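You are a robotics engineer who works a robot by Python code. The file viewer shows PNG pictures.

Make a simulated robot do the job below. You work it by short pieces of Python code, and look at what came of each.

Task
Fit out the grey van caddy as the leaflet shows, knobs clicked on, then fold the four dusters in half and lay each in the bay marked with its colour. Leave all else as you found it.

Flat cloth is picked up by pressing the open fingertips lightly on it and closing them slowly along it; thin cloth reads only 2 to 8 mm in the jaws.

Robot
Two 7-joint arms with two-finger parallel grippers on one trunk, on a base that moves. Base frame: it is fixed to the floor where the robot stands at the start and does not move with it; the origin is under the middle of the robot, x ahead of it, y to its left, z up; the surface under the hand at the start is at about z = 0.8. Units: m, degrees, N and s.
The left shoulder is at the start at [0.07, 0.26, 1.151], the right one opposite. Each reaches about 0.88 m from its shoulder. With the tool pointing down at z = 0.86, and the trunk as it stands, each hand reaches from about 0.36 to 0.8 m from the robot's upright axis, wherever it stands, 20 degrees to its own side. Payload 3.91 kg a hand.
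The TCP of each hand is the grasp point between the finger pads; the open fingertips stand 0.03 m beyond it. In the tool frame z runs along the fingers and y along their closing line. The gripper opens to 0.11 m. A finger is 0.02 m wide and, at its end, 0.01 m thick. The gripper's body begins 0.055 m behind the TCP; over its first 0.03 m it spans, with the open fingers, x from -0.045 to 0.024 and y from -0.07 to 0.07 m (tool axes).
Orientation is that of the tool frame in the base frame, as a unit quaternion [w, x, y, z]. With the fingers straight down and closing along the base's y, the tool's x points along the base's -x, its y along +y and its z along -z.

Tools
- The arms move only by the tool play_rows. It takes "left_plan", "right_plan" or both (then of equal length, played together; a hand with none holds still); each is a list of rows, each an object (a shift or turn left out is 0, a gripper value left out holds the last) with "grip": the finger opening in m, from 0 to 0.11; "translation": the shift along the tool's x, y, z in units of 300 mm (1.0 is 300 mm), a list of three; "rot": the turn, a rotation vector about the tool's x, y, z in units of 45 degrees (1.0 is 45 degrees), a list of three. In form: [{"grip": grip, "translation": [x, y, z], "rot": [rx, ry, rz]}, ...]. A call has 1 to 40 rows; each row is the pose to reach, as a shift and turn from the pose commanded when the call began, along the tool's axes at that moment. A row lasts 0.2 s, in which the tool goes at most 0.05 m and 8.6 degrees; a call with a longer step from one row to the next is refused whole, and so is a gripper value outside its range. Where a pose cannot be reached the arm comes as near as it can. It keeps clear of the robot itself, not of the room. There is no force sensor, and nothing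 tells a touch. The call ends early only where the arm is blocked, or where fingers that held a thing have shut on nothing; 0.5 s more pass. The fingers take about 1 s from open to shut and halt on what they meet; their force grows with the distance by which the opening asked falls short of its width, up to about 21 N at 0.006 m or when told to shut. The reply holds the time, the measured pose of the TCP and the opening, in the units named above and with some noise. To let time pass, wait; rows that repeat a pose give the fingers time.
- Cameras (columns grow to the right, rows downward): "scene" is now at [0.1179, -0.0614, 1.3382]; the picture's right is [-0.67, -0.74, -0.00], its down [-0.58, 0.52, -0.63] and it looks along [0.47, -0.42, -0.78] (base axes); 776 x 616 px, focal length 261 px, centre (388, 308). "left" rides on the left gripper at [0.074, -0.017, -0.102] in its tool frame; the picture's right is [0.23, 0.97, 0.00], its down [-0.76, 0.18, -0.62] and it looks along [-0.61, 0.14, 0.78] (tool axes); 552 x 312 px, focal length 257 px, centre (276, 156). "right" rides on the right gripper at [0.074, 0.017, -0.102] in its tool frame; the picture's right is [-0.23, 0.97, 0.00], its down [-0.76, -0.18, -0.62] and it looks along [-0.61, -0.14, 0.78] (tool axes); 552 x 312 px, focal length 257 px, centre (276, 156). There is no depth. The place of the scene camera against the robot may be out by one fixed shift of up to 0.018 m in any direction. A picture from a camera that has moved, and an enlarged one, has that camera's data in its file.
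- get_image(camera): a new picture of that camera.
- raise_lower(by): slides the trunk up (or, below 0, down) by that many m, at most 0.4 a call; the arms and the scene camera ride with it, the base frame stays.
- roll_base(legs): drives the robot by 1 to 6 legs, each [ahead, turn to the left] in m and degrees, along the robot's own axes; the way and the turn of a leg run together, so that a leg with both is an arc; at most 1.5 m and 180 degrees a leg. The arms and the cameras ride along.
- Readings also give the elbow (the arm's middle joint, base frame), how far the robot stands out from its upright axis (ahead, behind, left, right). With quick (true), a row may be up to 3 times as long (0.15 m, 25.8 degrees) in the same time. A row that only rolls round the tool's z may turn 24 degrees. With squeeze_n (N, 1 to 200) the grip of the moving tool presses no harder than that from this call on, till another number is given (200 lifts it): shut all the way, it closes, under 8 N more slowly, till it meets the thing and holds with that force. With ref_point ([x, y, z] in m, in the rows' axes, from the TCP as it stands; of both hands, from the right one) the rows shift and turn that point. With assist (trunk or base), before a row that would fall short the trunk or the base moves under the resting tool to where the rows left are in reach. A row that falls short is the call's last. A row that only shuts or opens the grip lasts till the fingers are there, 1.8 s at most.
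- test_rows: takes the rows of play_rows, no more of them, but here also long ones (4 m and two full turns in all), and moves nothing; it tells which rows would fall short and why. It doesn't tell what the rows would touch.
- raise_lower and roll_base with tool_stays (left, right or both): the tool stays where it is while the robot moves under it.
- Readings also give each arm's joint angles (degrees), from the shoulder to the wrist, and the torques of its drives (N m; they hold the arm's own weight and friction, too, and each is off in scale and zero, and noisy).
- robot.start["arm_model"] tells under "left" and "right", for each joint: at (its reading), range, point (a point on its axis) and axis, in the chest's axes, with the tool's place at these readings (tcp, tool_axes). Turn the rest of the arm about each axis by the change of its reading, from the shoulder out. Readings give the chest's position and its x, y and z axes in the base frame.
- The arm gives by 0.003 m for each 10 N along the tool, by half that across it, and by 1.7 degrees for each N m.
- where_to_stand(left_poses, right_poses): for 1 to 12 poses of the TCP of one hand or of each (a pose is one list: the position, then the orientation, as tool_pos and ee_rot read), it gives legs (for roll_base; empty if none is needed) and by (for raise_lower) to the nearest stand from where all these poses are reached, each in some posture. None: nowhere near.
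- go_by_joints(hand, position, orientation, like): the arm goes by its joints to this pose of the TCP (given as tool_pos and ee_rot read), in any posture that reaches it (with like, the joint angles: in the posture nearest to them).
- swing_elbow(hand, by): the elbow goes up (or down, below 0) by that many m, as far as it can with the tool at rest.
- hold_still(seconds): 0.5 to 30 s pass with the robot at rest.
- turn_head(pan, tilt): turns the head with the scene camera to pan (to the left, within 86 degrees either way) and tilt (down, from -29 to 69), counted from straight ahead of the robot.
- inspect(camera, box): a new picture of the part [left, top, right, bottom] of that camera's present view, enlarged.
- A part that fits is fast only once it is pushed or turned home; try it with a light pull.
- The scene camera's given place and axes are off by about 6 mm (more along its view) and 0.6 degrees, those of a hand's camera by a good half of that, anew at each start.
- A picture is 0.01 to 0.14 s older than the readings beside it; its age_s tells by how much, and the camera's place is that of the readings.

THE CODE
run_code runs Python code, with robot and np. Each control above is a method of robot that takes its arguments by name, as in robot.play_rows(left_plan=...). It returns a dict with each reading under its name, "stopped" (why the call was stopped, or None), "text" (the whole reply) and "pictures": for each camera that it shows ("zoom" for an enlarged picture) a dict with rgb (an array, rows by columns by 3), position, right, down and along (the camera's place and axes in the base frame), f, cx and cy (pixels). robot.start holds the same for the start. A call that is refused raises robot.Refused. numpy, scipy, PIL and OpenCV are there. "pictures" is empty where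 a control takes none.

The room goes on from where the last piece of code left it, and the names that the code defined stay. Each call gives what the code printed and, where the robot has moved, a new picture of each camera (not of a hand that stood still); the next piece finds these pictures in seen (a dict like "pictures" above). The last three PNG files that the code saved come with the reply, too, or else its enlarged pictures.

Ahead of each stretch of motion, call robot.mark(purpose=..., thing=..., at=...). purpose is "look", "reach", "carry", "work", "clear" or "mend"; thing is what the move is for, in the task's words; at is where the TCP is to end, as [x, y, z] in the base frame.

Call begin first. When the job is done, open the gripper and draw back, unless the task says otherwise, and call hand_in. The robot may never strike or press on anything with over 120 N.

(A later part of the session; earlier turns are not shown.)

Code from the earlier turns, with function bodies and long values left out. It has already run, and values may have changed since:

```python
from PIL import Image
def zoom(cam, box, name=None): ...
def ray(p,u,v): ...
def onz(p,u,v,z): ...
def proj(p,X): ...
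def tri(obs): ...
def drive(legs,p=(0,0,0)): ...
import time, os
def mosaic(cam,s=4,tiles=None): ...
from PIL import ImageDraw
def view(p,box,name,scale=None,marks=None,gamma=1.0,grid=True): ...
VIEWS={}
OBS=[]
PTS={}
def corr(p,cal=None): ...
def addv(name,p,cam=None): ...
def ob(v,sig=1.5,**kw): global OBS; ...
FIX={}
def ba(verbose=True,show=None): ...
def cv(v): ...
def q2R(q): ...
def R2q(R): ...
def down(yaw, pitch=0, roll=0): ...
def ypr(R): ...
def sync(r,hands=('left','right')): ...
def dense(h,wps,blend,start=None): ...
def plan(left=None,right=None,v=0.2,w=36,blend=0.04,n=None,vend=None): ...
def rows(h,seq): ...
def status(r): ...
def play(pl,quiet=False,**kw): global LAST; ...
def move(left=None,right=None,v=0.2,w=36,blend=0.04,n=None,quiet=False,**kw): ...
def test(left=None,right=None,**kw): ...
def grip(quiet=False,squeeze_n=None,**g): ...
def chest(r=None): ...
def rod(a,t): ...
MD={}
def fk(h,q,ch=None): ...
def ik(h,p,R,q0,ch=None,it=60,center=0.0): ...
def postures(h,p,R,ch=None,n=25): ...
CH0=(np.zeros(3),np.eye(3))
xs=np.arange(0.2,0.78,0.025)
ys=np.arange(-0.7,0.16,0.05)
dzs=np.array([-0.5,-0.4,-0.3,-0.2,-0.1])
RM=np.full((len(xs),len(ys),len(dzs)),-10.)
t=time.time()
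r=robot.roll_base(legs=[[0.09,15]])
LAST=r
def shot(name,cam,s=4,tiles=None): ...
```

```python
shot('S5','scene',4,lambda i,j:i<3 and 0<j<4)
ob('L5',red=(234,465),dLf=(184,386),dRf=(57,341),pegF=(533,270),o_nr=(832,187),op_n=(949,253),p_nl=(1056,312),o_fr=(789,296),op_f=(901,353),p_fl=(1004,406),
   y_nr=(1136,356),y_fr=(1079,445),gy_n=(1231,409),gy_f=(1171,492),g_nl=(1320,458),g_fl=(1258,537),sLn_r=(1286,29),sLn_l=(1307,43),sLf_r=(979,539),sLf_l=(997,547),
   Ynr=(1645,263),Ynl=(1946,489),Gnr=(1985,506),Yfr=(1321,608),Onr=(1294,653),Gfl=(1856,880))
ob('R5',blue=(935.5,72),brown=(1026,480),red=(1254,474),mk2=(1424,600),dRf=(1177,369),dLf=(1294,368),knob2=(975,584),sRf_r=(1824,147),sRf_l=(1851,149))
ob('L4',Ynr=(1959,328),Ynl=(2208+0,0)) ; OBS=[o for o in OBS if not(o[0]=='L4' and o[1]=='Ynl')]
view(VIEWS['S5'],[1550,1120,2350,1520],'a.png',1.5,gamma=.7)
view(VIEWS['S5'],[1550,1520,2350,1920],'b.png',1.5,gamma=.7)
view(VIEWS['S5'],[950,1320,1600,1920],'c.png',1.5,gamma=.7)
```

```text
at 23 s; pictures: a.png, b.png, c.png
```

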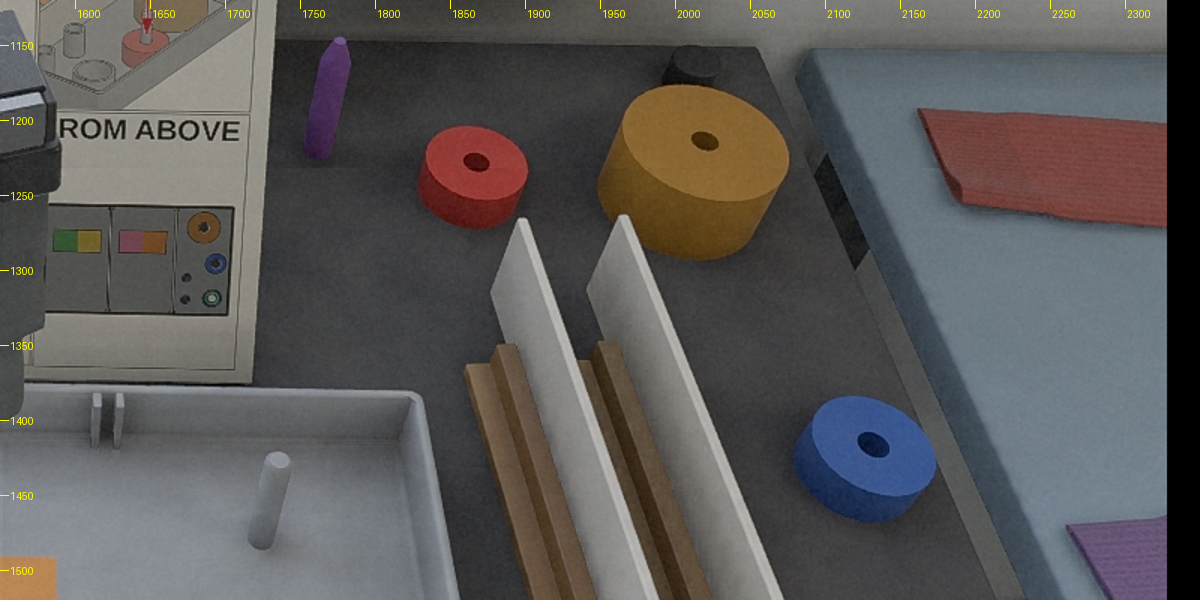

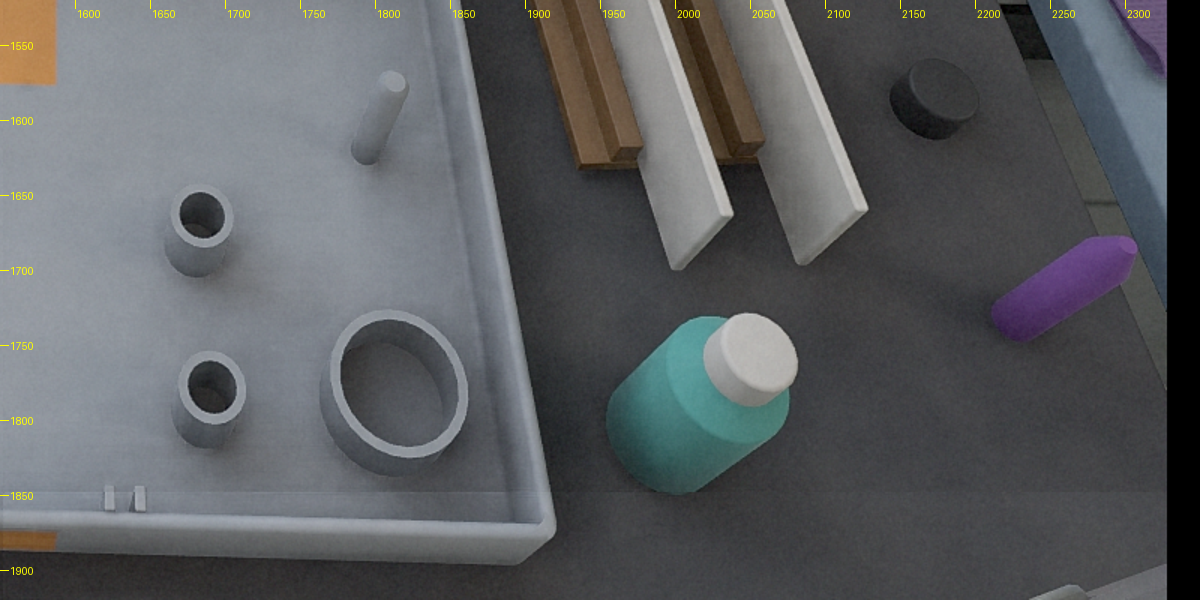

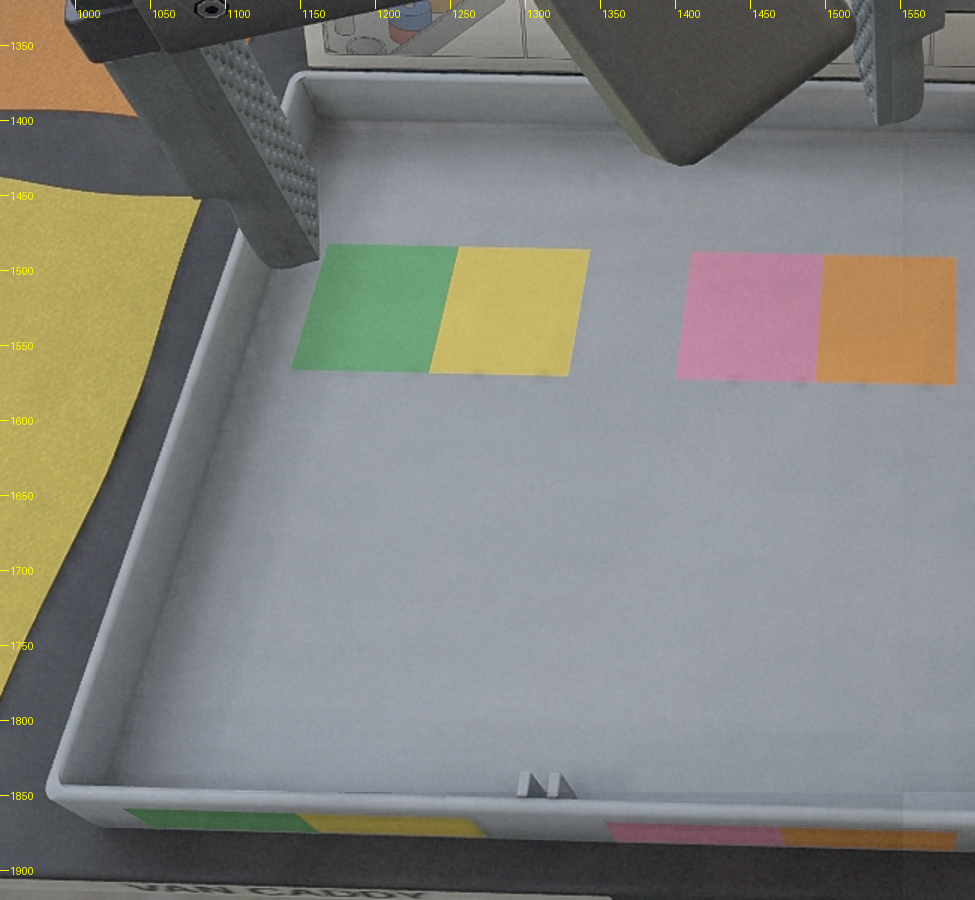

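```python
def obs(v,o,s,sig=1.5,**kw): ob(v,sig,**{n:(o[0]+uv[0]/s,o[1]+uv[1]/s) for n,uv in kw.items()})
obs('S5',(1550,1120),1.5,mk2=(340,41),red=(476.5,162),brown=(705,141),knob2=(696,61),dLf=(523,219),dRf=(624,216),blue=(873.5,444.5),pegF=(277.5,461),sRf_l=(97,399),sRf_r=(119.5,399.5),o_fr=(56,557))
obs('S5',(1550,1520),1.5,o_nr=(56,85),pegN=(394,83),slvF=(202,215),slvN=(212.5,387),ring=(399,384),cap=(757,354),dLn=(727,214),dRn=(862,209),knob1=(943,91),mk1=(1128,248),sRn_l=(110,498),sRn_r=(140,498))
obs('S5',(950,1320),1.5,g_fl=(327,243),gy_f=(459,246.5),y_fr=(590.5,249.5),g_nl=(291.5,369.5),gy_n=(429.5,373),y_nr=(568.5,376.5),p_fl=(692,252),op_f=(823.5,254.5),p_nl=(676,378),op_n=(816,381.5),sLn_l=(524,785),sLn_r=(553.5,785),Yfr=(202,198))
ba()
```

```text
scene [ 1.5 15.6  6.5] [ 0.36 -0.07  0.34] sd [2.4 3.  2.9] [0.21 0.22 0.18]
left [-0.1  1.9 -4.6] [ 0.05  0.12 -0.27] sd [2.1 2.2 3.1] [0.19 0.23 0.18]
right [ 1.  -0.8  3.3] [ 0.06 -0.13  0.32] sd [2.7 2.5 3.3] [0.26 0.31 0.19]
Yfr [ 0.4122 -0.1075  0.7934] [10.6  7.4 15.9] L5:0.2 S5:0.3
Ynr [0.1797 0.0624 0.6375] [3.8 5.5 8.6] L5:30.8 L4:3.1
blue [ 0.2948 -0.8339  0.8247] [3.4 3.4 3.7] L4:0.2 S4:0.2 R4:0.4 R5:0.5 S5:0.5
brown [ 0.4682 -0.8288  0.8487] [4.4 3.9 4.5] S4:0.3 R5:0.1 S5:0.3
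cap [ 0.0847 -0.6356  0.9053] [2.6 3.  4.1] L4:0.2 S4:0.8 S5:0.3
dLf [ 0.4189 -0.7027  0.8677] [3.7 3.2 3.9] S4:0.5 L5:0.4 R5:0.5 S5:1.0
dLn [ 0.1377 -0.6657  0.8675] [2.7 2.7 3.5] L4:1.0 S4:0.5 R4:0.8 S5:0.5
dRf [ 0.4124 -0.752   0.8679] [3.8 3.3 3.9] S4:0.9 L5:0.2 R5:0.5 S5:0.2
dRn [ 0.1313 -0.715   0.8676] [2.7 2.8 3.4] L4:2.7 S4:0.6 R4:1.5 S5:0.2
g_fl [ 0.3689 -0.1723  0.8064] [4.5 2.9 6.2] S4:0.1 L5:0.4 S5:0.5
g_nl [ 0.3088 -0.1621  0.8081] [3.8 2.8 5.9] S4:0.4 L5:0.1 S5:0.5
gy_f [ 0.3566 -0.2319  0.8071] [3.8 2.5 5.1] L4:0.7 S4:0.4 L5:0.4 S5:0.3
gy_n [ 0.2978 -0.2202  0.807 ] [3.7 2.5 5.7] S4:0.2 L5:0.2 S5:0.4
knob1 [ 0.1832 -0.8029  0.8193] [3.  3.2 3.6] L4:1.5 S4:1.8 R4:0.6 S5:1.5
knob2 [ 0.547  -0.8736  0.8201] [5.9 4.7 6.3] R5:1.9 S5:3.9
mk1 [ 0.0997 -0.7895  0.8839] [2.8 2.9 3.5] S4:1.0 R4:1.4 S5:2.1
mk2 [ 0.5377 -0.6463  0.8861] [4.5 3.2 4.2] S4:0.5 R5:0.5 S5:0.4
o_fr [ 0.3121 -0.4531  0.808 ] [3.5 2.5 4.9] L4:0.0 L5:0.1 S5:0.2
o_nr [ 0.2526 -0.4413  0.81  ] [3.1 2.4 4.8] L4:0.0 L5:0.1 S5:0.2
op_f [ 0.3236 -0.3944  0.808 ] [3.6 2.4 5. ] L4:0.5 L5:0.6 S5:0.1
op_n [ 0.2659 -0.383   0.807 ] [3.2 2.3 4.7] L4:1.1 S4:0.8 L5:0.4 S5:0.5
p_fl [ 0.3339 -0.336   0.8103] [3.6 2.4 5.1] L4:0.1 L5:0.1 S5:0.1
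p_nl [ 0.2763 -0.325   0.8095] [3.3 2.3 5. ] L4:0.3 L5:0.2 S5:0.5
pegF [ 0.304  -0.5451  0.8772] [5.5 4.2 9.4] L5:0.5 S5:0.8
pegN [ 0.2016 -0.5596  0.8787] [3.4 2.8 4.9] L4:0.4 S5:0.7
red [ 0.4938 -0.7184  0.8255] [4.3 3.5 4.3] S4:0.2 L5:0.4 R5:0.3 S5:0.3
ring [ 0.1119 -0.5381  0.8335] [2.9 2.6 5.6] L4:1.2 S4:0.6 S5:1.5
sLn_l [ 0.1245 -0.2662  0.8451] [2.5 2.  4.5] L4:1.5 L5:0.7 S5:1.5
sLn_r [ 0.1228 -0.276   0.8445] [2.5 2.  4.5] L4:1.2 L5:0.5 S5:1.2
sRf_l [ 0.3668 -0.4818  0.8472] [3.6 2.7 4.4] R5:0.2 S5:0.4
sRf_r [ 0.3649 -0.4921  0.8466] [3.6 2.7 4.4] R5:0.0 S5:0.1
sRn_l [ 0.0916 -0.428   0.8402] [2.9 2.1 6.4] L4:91.5 S4:3.0 S5:2.9
sRn_r [ 0.09   -0.4381  0.8394] [3.  2.1 6.6] L4:91.9 S4:2.9 S5:3.0
slvF [ 0.1787 -0.4825  0.842 ] [3.3 2.4 5.3] L4:0.4 S4:0.4 S5:0.4
slvN [ 0.1205 -0.4711  0.841 ] [2.9 2.2 5.6] L4:1.1 S4:1.2 S5:0.7
y_fr [ 0.3442 -0.2909  0.8084] [3.7 2.4 5.2] L4:0.5 L5:0.4 S5:0.2
y_nr [ 0.2855 -0.2792  0.8084] [3.3 2.3 4.9] L4:1.1 S4:1.2 L5:0.6 S5:0.4
big: [('L4', 'sRn_r', array([-0.1, 91.9])), ('L4', 'sRn_l', array([ 0. , 91.5])), ('L5', 'Ynr', array([30.8, -0.7])), ('S5', 'knob2', array([1.3, 3.7]))]
at 23 s; pictures: none, as the robot has not moved
```

```python
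ob('L4',sRn_r=(1051,234),sRn_l=(1081,242),Ynr=(1959,428))
ba(show=['sRn_l','sRn_r','Ynr','dLn','dLf'])
qL=ik('left',np.array((0.25,-0.02,1.06)),down(-102,28),[110,57,-115,115,-59,27,44],center=4)[0]
qR=ik('right',np.array((0.34,-0.70,1.05)),down(172.5),[120,50,-128,112,-70,12,-19],center=4)[0]
for h,q in (('left',qL),('right',qR)):
    q0=np.array(LAST[h+'_joint angles']); print(h,q)
    for u in np.linspace(0,1,7):
        x,R,pts,_=fk(h,q0+(q-q0)*u); print(x,R[:,2],pts[3])
```

```text
scene [ 1.7 13.2  7.2] [ 0.26 -0.06  0.38] sd [2.4 2.9 2.9] [0.21 0.22 0.18]
left [-1.1  1.5 -4.4] [-0.07  0.14 -0.28] sd [2.1 2.1 3.2] [0.19 0.23 0.18]
right [ 0.7 -0.1  4.1] [ 0.02 -0.21  0.33] sd [2.6 2.5 3.4] [0.26 0.31 0.19]
Ynr [ 0.1627 -0.0565  0.8011] [2.9 3.2 5.5] L5:0.1 L4:0.1
dLf [ 0.4205 -0.7038  0.867 ] [3.7 3.2 3.9] S4:0.6 L5:0.4 R5:0.5 S5:1.0
dLn [ 0.1388 -0.6668  0.8671] [2.7 2.7 3.5] L4:0.2 S4:0.4 R4:0.7 S5:0.8
sRn_l [ 0.0941 -0.4285  0.8419] [2.6 2.1 5.4] S4:1.0 S5:0.6 L4:0.8
sRn_r [ 0.0925 -0.4387  0.8408] [2.6 2.1 5.4] S4:0.6 S5:0.4 L4:0.6
big: []
left [ 111.8036   57.9741 -116.0181  114.1764  -59.9446   29.1509   42.8528]
[ 0.155  -0.3428  1.2047] [-0.0016  0.0018 -1.    ] [ 0.1836 -0.0991  1.5046]
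[ 0.1972 -0.3024  1.2011] [-0.0448 -0.0807 -0.9957] [ 0.1893 -0.0346  1.4881]
[ 0.2319 -0.2536  1.1888] [-0.0779 -0.164  -0.9834] [0.1851 0.0282 1.4652]
[ 0.2567 -0.1983  1.1675] [-0.0999 -0.2456 -0.9642] [0.1707 0.0874 1.4375]
[ 0.2691 -0.139   1.1381] [-0.1103 -0.3234 -0.9398] [0.1459 0.1414 1.4064]
[ 0.2673 -0.0785  1.1016] [-0.1092 -0.3951 -0.9121] [0.1113 0.1883 1.3738]
[ 0.25 -0.02  1.06] [-0.0976 -0.4592 -0.8829] [0.0675 0.2269 1.3414]
right [ 120.9861   50.9409 -128.2909  114.7304  -70.1415   11.7853  -17.589 ]
[ 0.2956 -0.7674  1.1797] [ 0.0002 -0.0015 -1.    ] [ 0.0808 -0.8745  1.5073]
[ 0.2506 -0.8566  1.1548] [ 0.0938  0.1317 -0.9868] [-0.0117 -0.9447  1.4532]
[ 0.2285 -0.8597  1.0832] [ 0.1239  0.3227 -0.9384] [-0.0437 -0.9847  1.3593]
[ 0.2436 -0.7963  1.0204] [ 0.0722  0.4779 -0.8754] [-0.0067 -0.9913  1.2759]
[ 0.2728 -0.7168  0.9952] [-0.0344  0.4979 -0.8666] [ 0.0743 -0.9685  1.2464]
[ 0.3027 -0.6745  1.0036] [-0.0891  0.3307 -0.9395] [ 0.1548 -0.9251  1.2878]
[ 0.34 -0.7   1.05] [ 0. -0. -1.] [ 0.191  -0.8712  1.3867]
at 23 s; pictures: none, as the robot has not moved
```

```python
robot.mark(purpose="clear", thing="the caddy (left hand makes room)", at=[0.25,-0.02,1.06])
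r=robot.go_by_joints(hand='left',position=[0.25,-0.02,1.06],orientation=R2q(down(-102,28)),like=qL.tolist()); print(r['stopped'])
robot.mark(purpose="reach", thing="first divider", at=[0.34,-0.70,1.05])
r=robot.go_by_joints(hand='right',position=[0.34,-0.70,1.05],orientation=R2q(down(172.5)),like=qR.tolist()); LAST=r; sync(r); status(r)
shot('L6','left');shot('R6','right');shot('S6','scene',4,lambda i,j:i<3 and 0<j<4)
def sheet(v,names,fn='a.png',half=30,sc=4,cols=5,gamma=.7,P=None):
    p=cv(v); P=P or PTS; tiles=[]; ORG.setdefault(v,{})
    for n in names:
        uv=proj(p,P[n]); x0,y0=int(round(uv[0]))-half,int(round(uv[1]))-half
        if (np.array(P[n])-p['position'])@p['along']<0 or not(0<uv[0]<p['rgb'].shape[1] and 0<uv[1]<p['rgb'].shape[0]): continue
        im=np.array(Image.fromarray(p['rgb']).crop((x0,y0,x0+2*half,y0+2*half)))
        if im.max()==0: continue
        im=(255*(im/255.)**gamma); lo,hi=np.percentile(im,[0.5,99.5]); im=np.clip((im-lo)/max(hi-lo,60)*255,0,255).astype(np.uint8)
        I=Image.fromarray(im).resize((2*half*sc,)*2,Image.BICUBIC); d=ImageDraw.Draw(I); q=(uv-[x0,y0])*sc
        d.ellipse([q[0]-1.5,q[1]-1.5,q[0]+1.5,q[1]+1.5],fill=(255,0,0)); d.text((3,3),n,fill=(255,255,0)); d.rectangle([0,0,2*half*sc-1,2*half*sc-1],outline=(0,0,0))
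        k=len(tiles); ORG[v][n]=(x0,y0,(k%cols)*2*half*sc,(k//cols)*2*half*sc,sc); tiles.append(I)
    W=2*half*sc; S=Image.new('RGB',(W*cols,W*((len(tiles)+cols-1)//cols)))
    for k,I in enumerate(tiles): S.paste(I,((k%cols)*W,(k//cols)*W))
    S.save(fn)
ORG={}
def obsh(v,sig=1.0,**kw):
    for n,uv in kw.items():
        x0,y0,ox,oy,sc=ORG[v][n]; ob(v,sig,**{n:(x0+(uv[0]-ox)/sc,y0+(uv[1]-oy)/sc)})
sheet('R6',sorted(PTS),'a.png'); sheet('L6',sorted(PTS),'b.png',half=20,sc=5,cols=6)
```

```text
None
left [ 0.2502 -0.02    1.06  ] ypr [-102.09   27.98    0.17] g 0.1099 err mm [0. 0. 0.] j [109.9, 58.5, -112.9, 114.4, -61.7, 28.6, 42.6] tq [11.88, -5.38, 9.59, -0.58, 0.69, 0.53, 0.04]
right [ 0.3406 -0.6996  1.0502] ypr [172.43   0.11   0.01] g 0.1099 err mm [0. 0. 0.] j [120.7, 51.1, -127.7, 114.7, -70.6, 11.9, -17.6] tq [16.58, -5.3, 7.26, 0.02, -0.13, 0.03, -0.15]
t 32.2 stopped None chest [-0.1588, -0.3635, 1.2705]
at 32 s; pictures: scene, right, left, a.png, b.png
```

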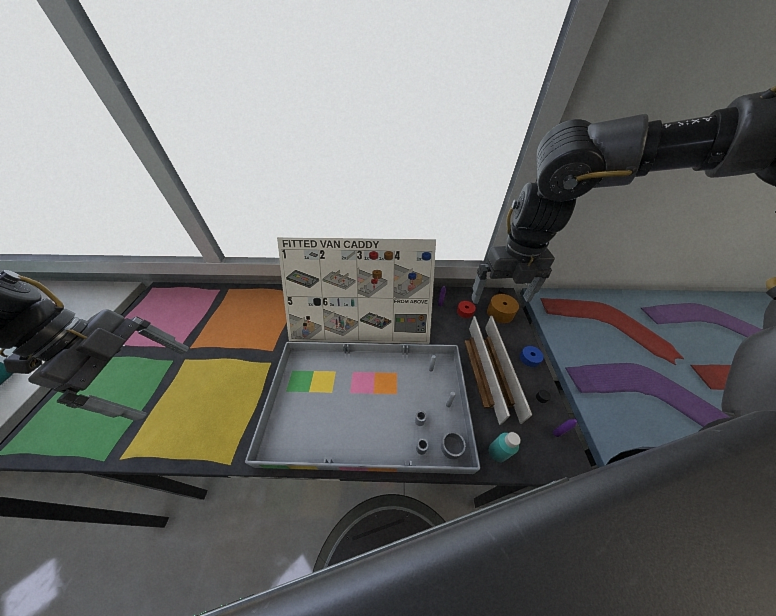

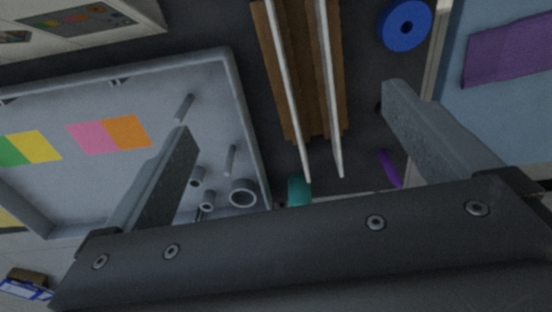

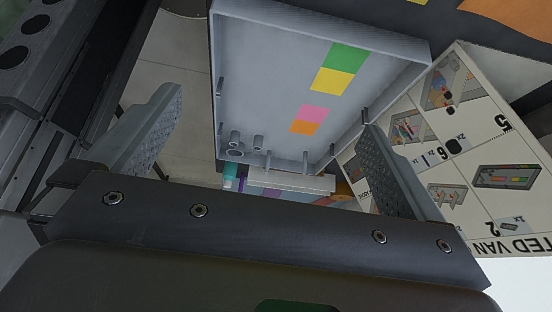

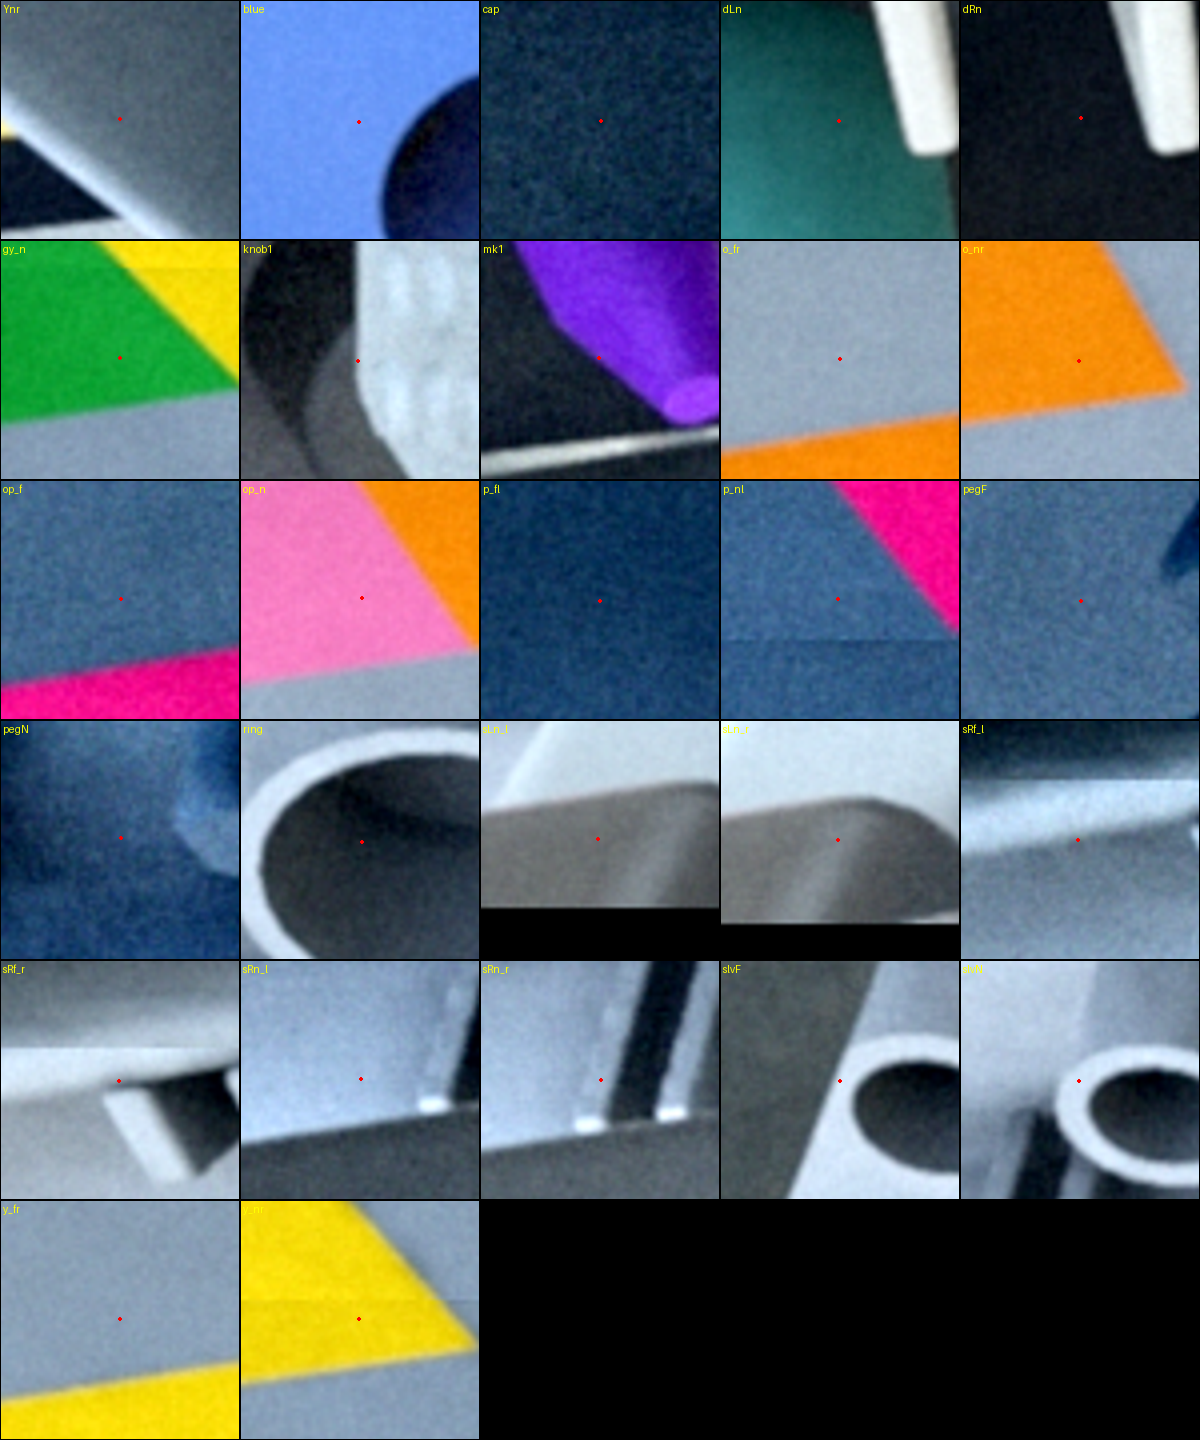

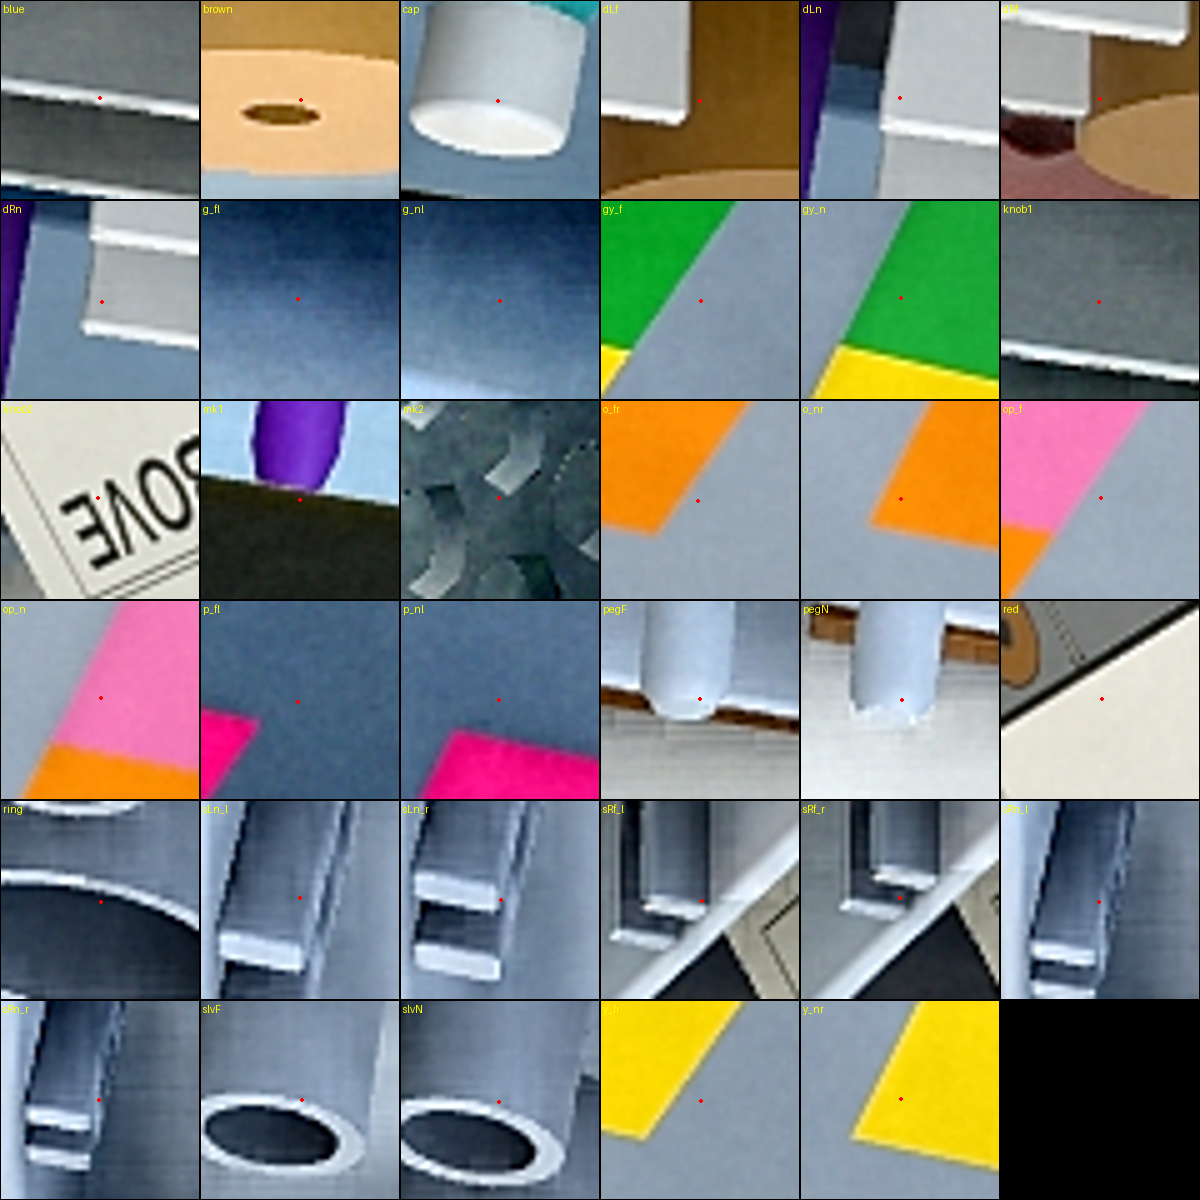

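```python
obsh('L6',brown=(281,114),cap=(488,128),dLf=(684,122),dLn=(882,126),dRf=(1088,111),dRn=(85,327),gy_f=(632,350),gy_n=(839,345),o_fr=(657,535),o_nr=(869,525),op_f=(1054,534),op_n=(52,742),p_fl=(260,719),p_nl=(454,729),pegF=(688,707),pegN=(891,714),sLn_l=(260,952),sLn_r=(457,963),sRf_l=(675,907),sRf_r=(871,909),sRn_l=(1063,952),sRn_r=(58,1159),slvF=(271,1134),slvN=(469,1143),y_fr=(647,1139),y_nr=(851,1138))
obsh('R6',dLn=(933,152),dRn=(1176,151),mk1=(695,400),o_nr=(1187,388),op_n=(478,649),y_nr=(478,1346),gy_n=(240,386),sRn_l=(433,1105),sRn_r=(671,1113))
ba()
PTS['sLf_l']=onz(cv('L5'),997,547,PTS['sRf_l'][2]);PTS['sLf_r']=onz(cv('L5'),979,539,PTS['sRf_l'][2])
sheet('R6',['blue','dLn','dRn','o_fr','op_f','p_fl','p_nl','y_fr','pegF','pegN','ring','sRf_l','sRf_r','slvF','slvN','sLf_l','sLf_r','gy_f'],'a.png')
sheet('S6',['sLf_l','sLf_r','sRf_l','sRf_r','sLn_l','sLn_r','sRn_l','sRn_r','dLn','dLf','dRn','dRf'],'b.png',half=15,sc=8,cols=4)
sheet('L6',['sLf_l','sLf_r','sRf_l','sRf_r'],'c.png')
```

```text
scene [ 2.5 12.7  3.7] [-0.01  0.12  0.39] sd [1.5 2.  2.1] [0.13 0.13 0.1 ]
left [-1.2  0.5 -7.2] [ 0.21  0.11 -0.15] sd [1.  1.7 1.8] [0.09 0.11 0.09]
right [-3.  -2.1  2.3] [ 0.04 -0.4   0.23] sd [1.  1.6 2. ] [0.17 0.12 0.1 ]
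Yfr [ 0.4109 -0.1085  0.7917] [ 9.9  7.  15.3] L5:0.3 S5:0.4
Ynr [ 0.1589 -0.0573  0.8014] [1.4 2.5 3.5] L5:0.5 L4:0.4
blue [ 0.2928 -0.8394  0.8219] [0.7 0.7 2.5] L4:0.3 S4:0.6 R4:1.3 R5:1.7 S5:0.7
brown [ 0.4678 -0.8353  0.8445] [1.1 1.  2.6] S4:0.2 R5:0.9 S5:0.4 L6:0.6
cap [ 0.082  -0.6398  0.903 ] [0.6 0.9 2.4] L4:1.5 S4:2.0 S5:0.5 L6:0.6
dLf [ 0.4184 -0.7077  0.8644] [0.8 0.7 2.4] S4:0.7 L5:1.0 R5:0.1 S5:0.7 L6:1.0
dLn [ 0.1348 -0.6698  0.8656] [0.5 0.5 2.2] L4:1.0 S4:0.8 R4:1.2 S5:0.8 L6:0.1 R6:0.7
dRf [ 0.4122 -0.7578  0.8636] [0.8 0.8 2.4] S4:0.6 L5:0.8 R5:0.9 S5:0.3 L6:0.7
dRn [ 0.1283 -0.7193  0.8658] [0.5 0.5 2.3] L4:2.2 S4:0.4 R4:1.4 S5:0.0 L6:0.6 R6:0.5
g_fl [ 0.3668 -0.174   0.806 ] [3.1 1.9 4.8] S4:0.4 L5:0.4 S5:0.6
g_nl [ 0.3063 -0.1637  0.8085] [2.4 1.8 4.3] S4:0.1 L5:0.2 S5:0.2
gy_f [ 0.3544 -0.2335  0.8064] [0.8 0.8 2. ] L4:0.8 S4:0.3 L5:0.2 S5:0.5 L6:0.2
gy_n [ 0.2954 -0.2216  0.8071] [0.8 0.8 2. ] S4:0.4 L5:0.3 S5:0.5 L6:0.3 R6:0.3
knob1 [ 0.1802 -0.8078  0.8171] [0.7 0.6 2.5] L4:1.9 S4:1.7 R4:1.1 S5:1.3
knob2 [ 0.5484 -0.8811  0.8147] [3.3 1.9 4.9] R5:1.7 S5:3.1
mk1 [ 0.0964 -0.7941  0.8831] [0.6 0.5 2.3] S4:1.2 R4:1.3 S5:2.1 R6:0.5
mk2 [ 0.5383 -0.6511  0.882 ] [1.7 0.8 2.8] S4:0.6 R5:0.6 S5:0.4
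o_fr [ 0.3099 -0.4553  0.8062] [0.7 0.7 2.2] L4:0.5 L5:0.2 S5:0.4 L6:0.1
o_nr [ 0.251  -0.4435  0.8065] [0.6 0.6 2.1] L4:0.6 L5:0.3 S5:0.2 L6:0.2 R6:0.1
op_f [ 0.3214 -0.3963  0.8065] [0.7 0.7 2.1] L4:0.4 L5:0.4 S5:0.4 L6:0.1
op_n [ 0.2626 -0.385   0.8066] [0.6 0.6 2. ] L4:0.5 S4:0.7 L5:1.5 S5:0.5 L6:0.6 R6:1.2
p_fl [ 0.3333 -0.3374  0.8064] [0.7 0.7 2.1] L4:0.9 L5:0.5 S5:0.6 L6:0.3
p_nl [ 0.2747 -0.3262  0.8064] [0.7 0.7 2. ] L4:0.6 L5:0.6 S5:0.5 L6:0.5
pegF [ 0.3038 -0.5491  0.8723] [0.7 0.8 2.3] L5:0.4 S5:0.7 L6:0.3
pegN [ 0.2016 -0.564   0.8729] [0.7 0.7 2.3] L4:0.9 S5:1.1 L6:0.2
red [ 0.4941 -0.7239  0.8208] [1.3 0.9 2.7] S4:0.4 L5:0.3 R5:0.5 S5:0.1
ring [ 0.1084 -0.5404  0.8329] [1.6 1.4 4.9] L4:1.4 S4:0.8 S5:1.6
sLn_l [ 0.122  -0.2668  0.8432] [0.7 0.8 2. ] L4:0.6 L5:0.2 S5:0.6 L6:0.0
sLn_r [ 0.12   -0.2769  0.8434] [0.7 0.8 2. ] L4:0.3 L5:0.2 S5:0.6 L6:0.1
sRf_l [ 0.3663 -0.4849  0.8423] [0.7 0.8 2.2] R5:0.0 S5:0.6 L6:0.3
sRf_r [ 0.3642 -0.4955  0.8422] [0.7 0.8 2.2] R5:0.2 S5:0.9 L6:0.3
sRn_l [ 0.0898 -0.4293  0.8424] [0.6 0.7 2.2] S4:1.1 S5:1.3 L4:0.7 L6:1.2 R6:1.6
sRn_r [ 0.0879 -0.4395  0.8423] [0.6 0.7 2.2] S4:1.1 S5:0.8 L4:0.4 L6:1.8 R6:2.1
slvF [ 0.1763 -0.4848  0.8401] [0.6 0.7 2.2] L4:1.1 S4:1.5 S5:0.7 L6:0.1
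slvN [ 0.1174 -0.4731  0.8405] [0.6 0.7 2.2] L4:0.2 S4:0.6 S5:0.6 L6:0.1
y_fr [ 0.3426 -0.2924  0.8065] [0.8 0.8 2. ] L4:0.3 L5:0.2 S5:0.0 L6:0.1
y_nr [ 0.2834 -0.2805  0.8069] [0.7 0.7 2. ] L4:0.6 S4:0.7 L5:0.5 S5:0.3 L6:0.2 R6:0.2
big: []
at 32 s; pictures: a.png, b.png, c.png
```

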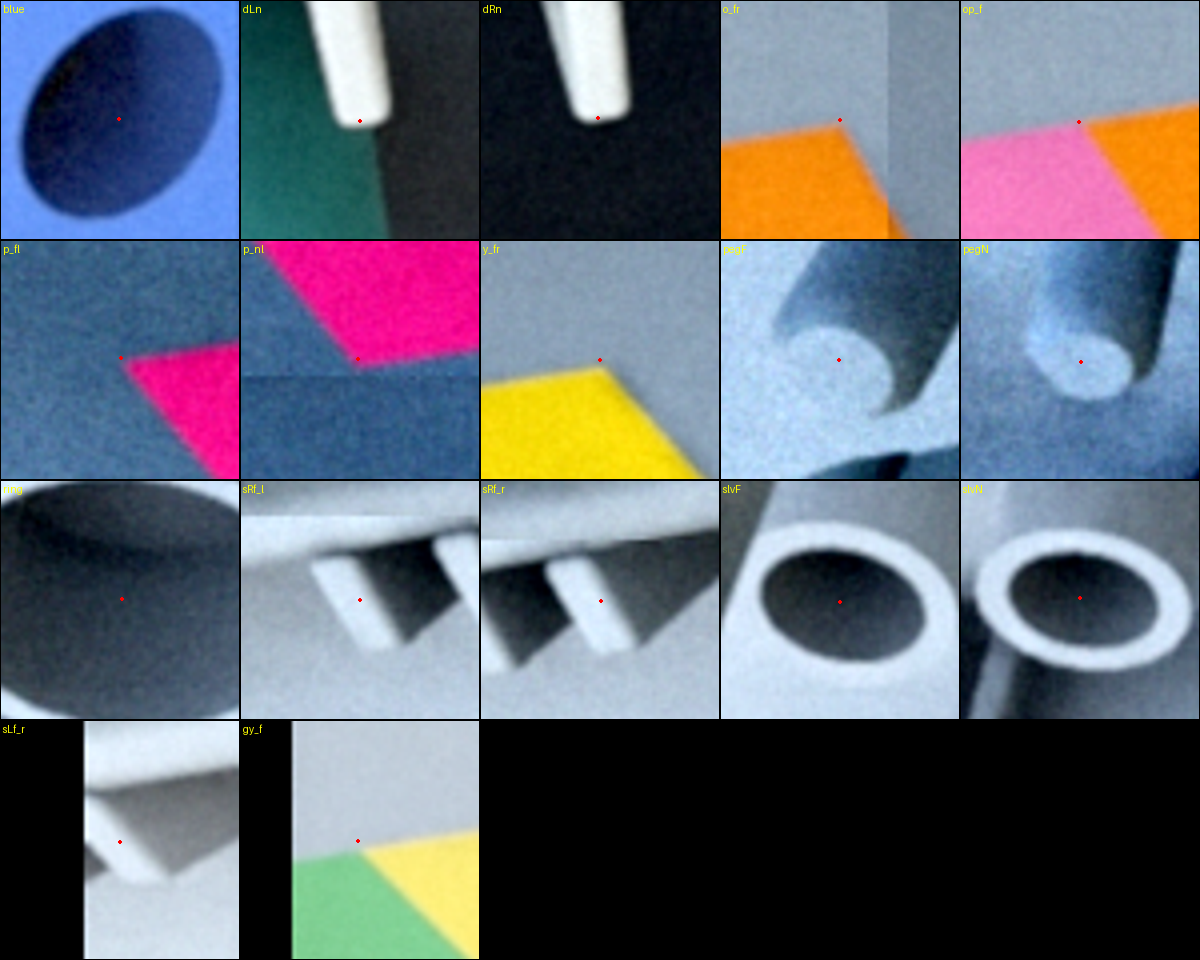

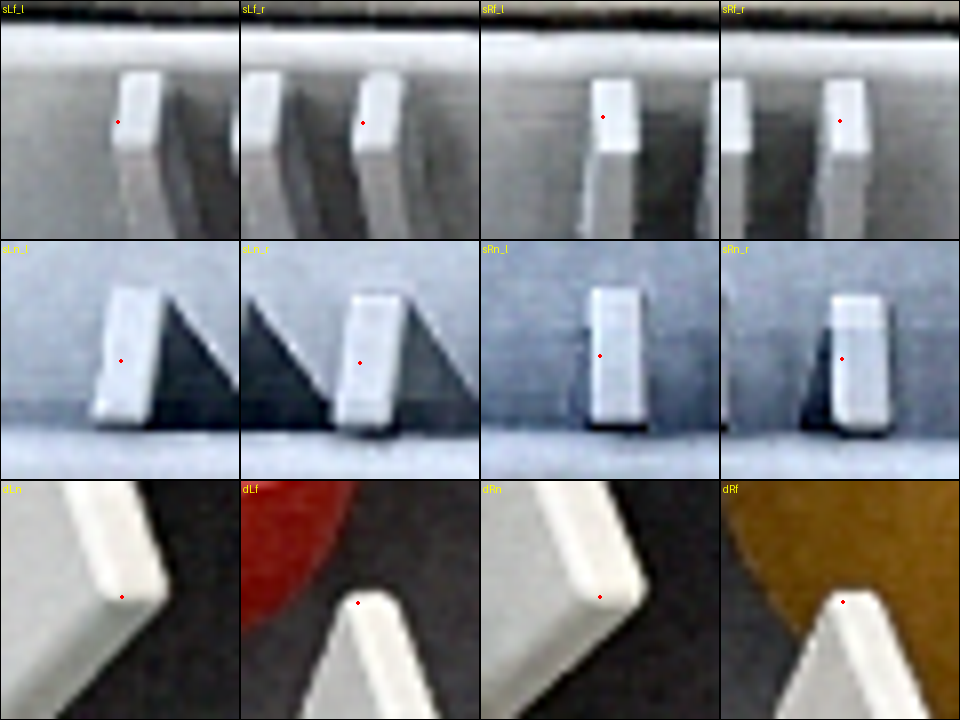

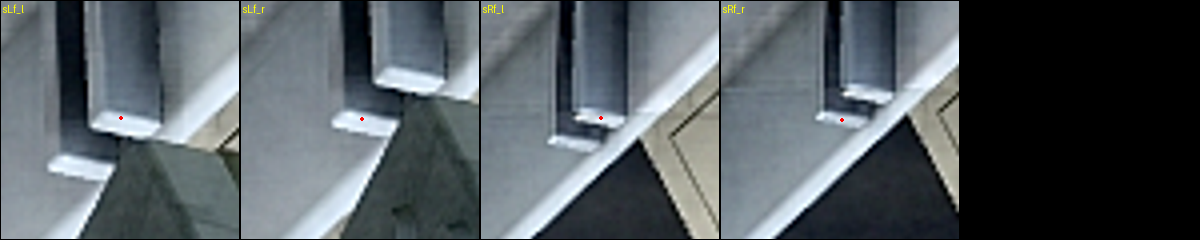

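```python
obsh('R6',blue=(121,112),dLn=(364,124),dRn=(603,119),o_fr=(841,124),op_f=(1083,123),p_fl=(122,361),p_nl=(359,368),y_fr=(603,365),pegF=(840,369),pegN=(1086,367),sRf_l=(359,604),sRf_r=(592,606),slvF=(843,605),slvN=(1084,600),sLf_r=(122,838),gy_f=(360,849))
obsh('S6',sLf_l=(139,111),sLf_r=(380,112),sRf_l=(615,116),sRf_r=(847,117),sLn_l=(130,356),sLn_r=(372,362),sRn_l=(618,356),sRn_r=(860,362),dLn=(140,597),dLf=(371,595),dRn=(618,596),dRf=(857,595))
obsh('L6',sLf_l=(126,124),sLf_r=(367,124))
ba(show=['sLf_l','sLf_r','sRf_l','sRf_r','sLn_l','sLn_r','sRn_l','sRn_r','dLn','dLf','dRn','dRf','pegF','pegN'])
def tp(v,X): p=VIEWS[v]; return p['tcp']+p['R'].apply(X)
for v,fn in (('R6','a.png'),('L6','b.png')):
    F={f'f{i}':tp(v,X) for i,X in enumerate([(.01,.055,.03),(-.01,.055,.03),(.01,-.055,.03),(-.01,-.055,.03)])}
    sheet(v,list(F),fn,half=40,sc=3,P=F)
```

```text
scene [ 2.6 13.   3.8] [0.02 0.08 0.41] sd [1.4 1.9 2. ] [0.11 0.11 0.09]
left [-1.3  0.4 -7.2] [ 0.19  0.11 -0.13] sd [0.9 1.6 1.7] [0.08 0.09 0.09]
right [-3.1 -2.4  2.3] [ 0.02 -0.4   0.26] sd [0.7 1.5 1.9] [0.13 0.1  0.09]
dLf [ 0.4183 -0.7076  0.8646] [0.7 0.6 2.2] S4:0.8 L5:1.2 R5:0.1 S5:0.6 L6:0.9 S6:0.4
dLn [ 0.1348 -0.6698  0.8655] [0.4 0.5 2.1] L4:1.1 S4:0.8 R4:1.1 S5:0.8 L6:0.1 R6:0.6 S6:0.1
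dRf [ 0.4122 -0.7577  0.8638] [0.7 0.7 2.3] S4:0.7 L5:0.9 R5:0.9 S5:0.2 L6:0.7 S6:0.3
dRn [ 0.1283 -0.7193  0.8657] [0.4 0.4 2.1] L4:2.1 S4:0.4 R4:1.4 S5:0.2 L6:0.5 R6:0.7 S6:0.1
pegF [ 0.3036 -0.549   0.8726] [0.5 0.5 2. ] L5:0.5 S5:0.7 L6:0.6 R6:0.2
pegN [ 0.2014 -0.5641  0.873 ] [0.5 0.5 2.1] L4:1.2 S5:0.7 L6:0.5 R6:0.4
sLf_l [ 0.3986 -0.3215  0.8426] [0.8 0.8 2. ] L5:1.4 S6:0.5 L6:0.3
sLf_r [ 0.3967 -0.3323  0.8423] [0.7 0.7 1.9] L5:1.3 R6:0.4 S6:0.4 L6:0.7
sLn_l [ 0.1221 -0.2667  0.8432] [0.7 0.7 1.9] L4:0.6 L5:0.4 S5:0.7 L6:0.1 S6:0.4
sLn_r [ 0.1201 -0.2769  0.8433] [0.7 0.7 2. ] L4:0.4 L5:0.4 S5:0.5 L6:0.1 S6:0.2
sRf_l [ 0.3663 -0.4848  0.8424] [0.5 0.5 2. ] R5:0.3 S5:0.6 L6:0.3 R6:0.1 S6:0.2
sRf_r [ 0.3643 -0.4951  0.8425] [0.5 0.5 2. ] R5:1.1 S5:0.4 L6:0.7 R6:0.5 S6:0.2
sRn_l [ 0.0898 -0.4293  0.8423] [0.5 0.6 2.1] S4:1.1 S5:1.2 L4:0.6 L6:1.3 R6:2.2 S6:0.5
sRn_r [ 0.0878 -0.4395  0.8422] [0.5 0.6 2.1] S4:1.0 S5:0.7 L4:0.4 L6:1.9 R6:2.7 S6:0.5
big: [('R6', 'sRn_r', array([1.9, 1.9]))]
at 32 s; pictures: a.png, b.png
```

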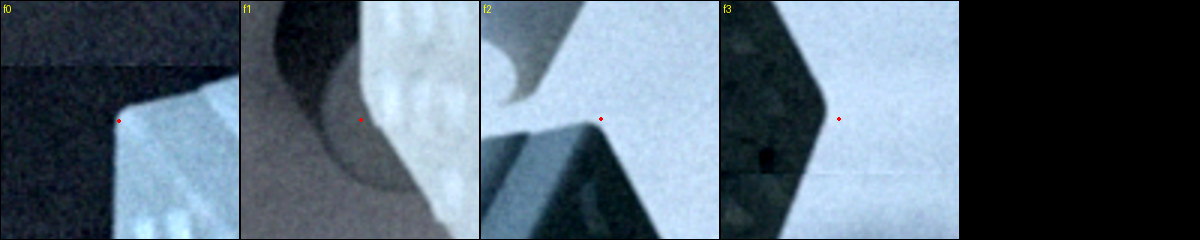

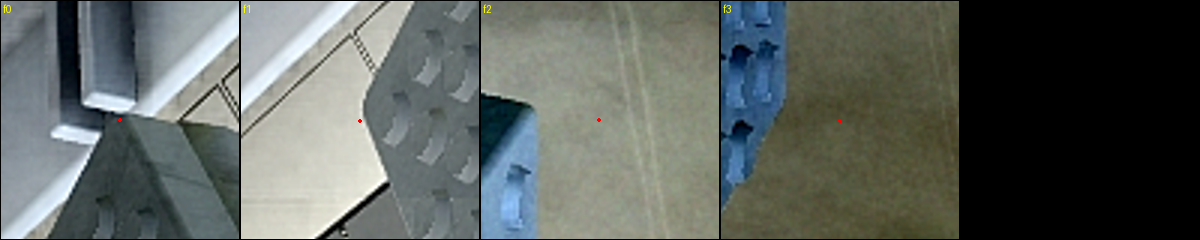

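```python
obsh('R6',3,f0=(114,108),f1=(359,92),f2=(597,120),f3=(828,105))
obsh('L6',3,f0=(116,111),f1=(362,108),f2=(538,106),f3=(785,102))
OBS=[(o[0],o[0]+o[1] if o[1] in('f0','f1','f2','f3') else o[1],o[2],o[3]) for o in OBS]
for v in ('R6','L6'):
    for i,X in enumerate([(.0095,.055,.03),(-.0095,.055,.03),(.0095,-.055,.03),(-.0095,-.055,.03)]): FIX[f'{v}f{i}']=tp(v,X)
ba(show=['sLf_l','sLf_r','sRf_l','sRf_r','sLn_l','sLn_r','sRn_l','sRn_r','dLn','dLf','dRn','dRf','pegF','pegN','op_n','Ynr','blue','red','brown','knob1'])
def line(a,b): d=b-a; return (a+b)/2,np.degrees(np.arctan2(d[1],d[0])),np.linalg.norm(d)
P=PTS
for n,a,b in (('dL',P['dLn'],P['dLf']),('dR',P['dRn'],P['dRf']),('sL',(P['sLn_l']+P['sLn_r'])/2,(P['sLf_l']+P['sLf_r'])/2),('sR',(P['sRn_l']+P['sRn_r'])/2,(P['sRf_l']+P['sRf_r'])/2)): print(n,line(a,b))
view(VIEWS['R6'],[950,0,1500,800],'a.png',1.2,gamma=.7)
view(VIEWS['L6'],[850,500,1450,850],'b.png',2,gamma=.7)
```

```text
scene [ 1.8 13.2  5.9] [0.05 0.22 0.49] sd [1.1 1.3 0.8] [0.11 0.1  0.08]
left [-0.5  0.6 -5. ] [ 0.19 -0.05 -0.05] sd [0.6 0.5 0.6] [0.06 0.07 0.08]
right [-2.7 -1.6  2.9] [ 0.17 -0.47  0.34] sd [0.5 0.6 0.6] [0.09 0.07 0.07]
Ynr [ 0.1611 -0.0588  0.8009] [1.1 2.3 2.9] L5:0.4 L4:0.3
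blue [ 0.2926 -0.8395  0.8217] [0.4 0.5 0.9] L4:0.2 S4:0.5 R4:1.4 R5:1.0 S5:0.6 R6:0.2
brown [ 0.4667 -0.8352  0.8451] [0.9 0.9 1.2] S4:0.2 R5:1.0 S5:0.3 L6:0.6
dLf [ 0.4178 -0.7079  0.8649] [0.6 0.6 0.9] S4:0.9 L5:1.2 R5:0.0 S5:0.6 L6:0.8 S6:0.5
dLn [ 0.1352 -0.6696  0.8655] [0.4 0.3 0.7] L4:1.3 S4:0.8 R4:0.9 S5:0.8 L6:0.1 R6:0.8 S6:0.1
dRf [ 0.4115 -0.7579  0.8641] [0.7 0.7 1. ] S4:0.9 L5:1.1 R5:1.0 S5:0.2 L6:0.7 S6:0.4
dRn [ 0.1285 -0.719   0.8657] [0.4 0.4 0.7] L4:2.1 S4:0.4 R4:1.2 S5:0.2 L6:0.6 R6:0.9 S6:0.1
knob1 [ 0.1801 -0.8076  0.817 ] [0.6 0.6 1.1] L4:1.9 S4:2.0 R4:0.9 S5:1.3
op_n [ 0.2634 -0.3859  0.8067] [0.4 0.5 0.6] L4:0.5 S4:0.6 L5:1.6 S5:0.4 L6:0.3 R6:0.8
pegF [ 0.3036 -0.5494  0.8728] [0.4 0.4 0.6] L5:0.3 S5:0.5 L6:0.6 R6:0.3
pegN [ 0.2017 -0.5643  0.873 ] [0.4 0.4 0.6] L4:1.5 S5:0.6 L6:0.6 R6:0.7
red [ 0.4929 -0.7243  0.8217] [1.2 0.8 1.5] S4:0.5 L5:0.4 R5:0.6 S5:0.2
sLf_l [ 0.3989 -0.3229  0.8429] [0.6 0.7 0.8] L5:1.5 S6:0.5 L6:0.2
sLf_r [ 0.397  -0.3336  0.8427] [0.4 0.6 0.6] L5:1.4 R6:0.3 S6:0.4 L6:0.5
sLn_l [ 0.1235 -0.2675  0.8433] [0.5 0.5 0.6] L4:0.8 L5:0.0 S5:0.8 L6:0.1 S6:0.5
sLn_r [ 0.1215 -0.2776  0.8434] [0.5 0.5 0.6] L4:0.7 L5:0.6 S5:0.6 L6:0.2 S6:0.3
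sRf_l [ 0.3664 -0.4856  0.8428] [0.4 0.5 0.6] R5:0.4 S5:0.6 L6:0.5 R6:0.1 S6:0.3
sRf_r [ 0.3644 -0.4958  0.8428] [0.4 0.5 0.6] R5:1.0 S5:0.5 L6:0.8 R6:0.6 S6:0.1
sRn_l [ 0.0909 -0.4297  0.8422] [0.4 0.5 0.7] S4:1.0 S5:1.2 L4:0.5 L6:1.4 R6:1.9 S6:0.3
sRn_r [ 0.0889 -0.4398  0.8421] [0.4 0.5 0.8] S4:0.9 S5:0.7 L4:0.3 L6:2.0 R6:2.4 S6:0.5
big: []
dL (array([ 0.2765, -0.6888,  0.8652]), np.float64(-7.720259701970215), np.float64(0.2852244018361033))
dR (array([ 0.27  , -0.7385,  0.8649]), np.float64(-7.823675325704687), np.float64(0.28565117911424104))
sL (array([ 0.2602, -0.3004,  0.8431]), np.float64(-11.423803205459828), np.float64(0.28100718950810405))
sR (array([ 0.2277, -0.4627,  0.8425]), np.float64(-11.478512914024536), np.float64(0.28106331611909735))
at 32 s; pictures: a.png, b.png
```

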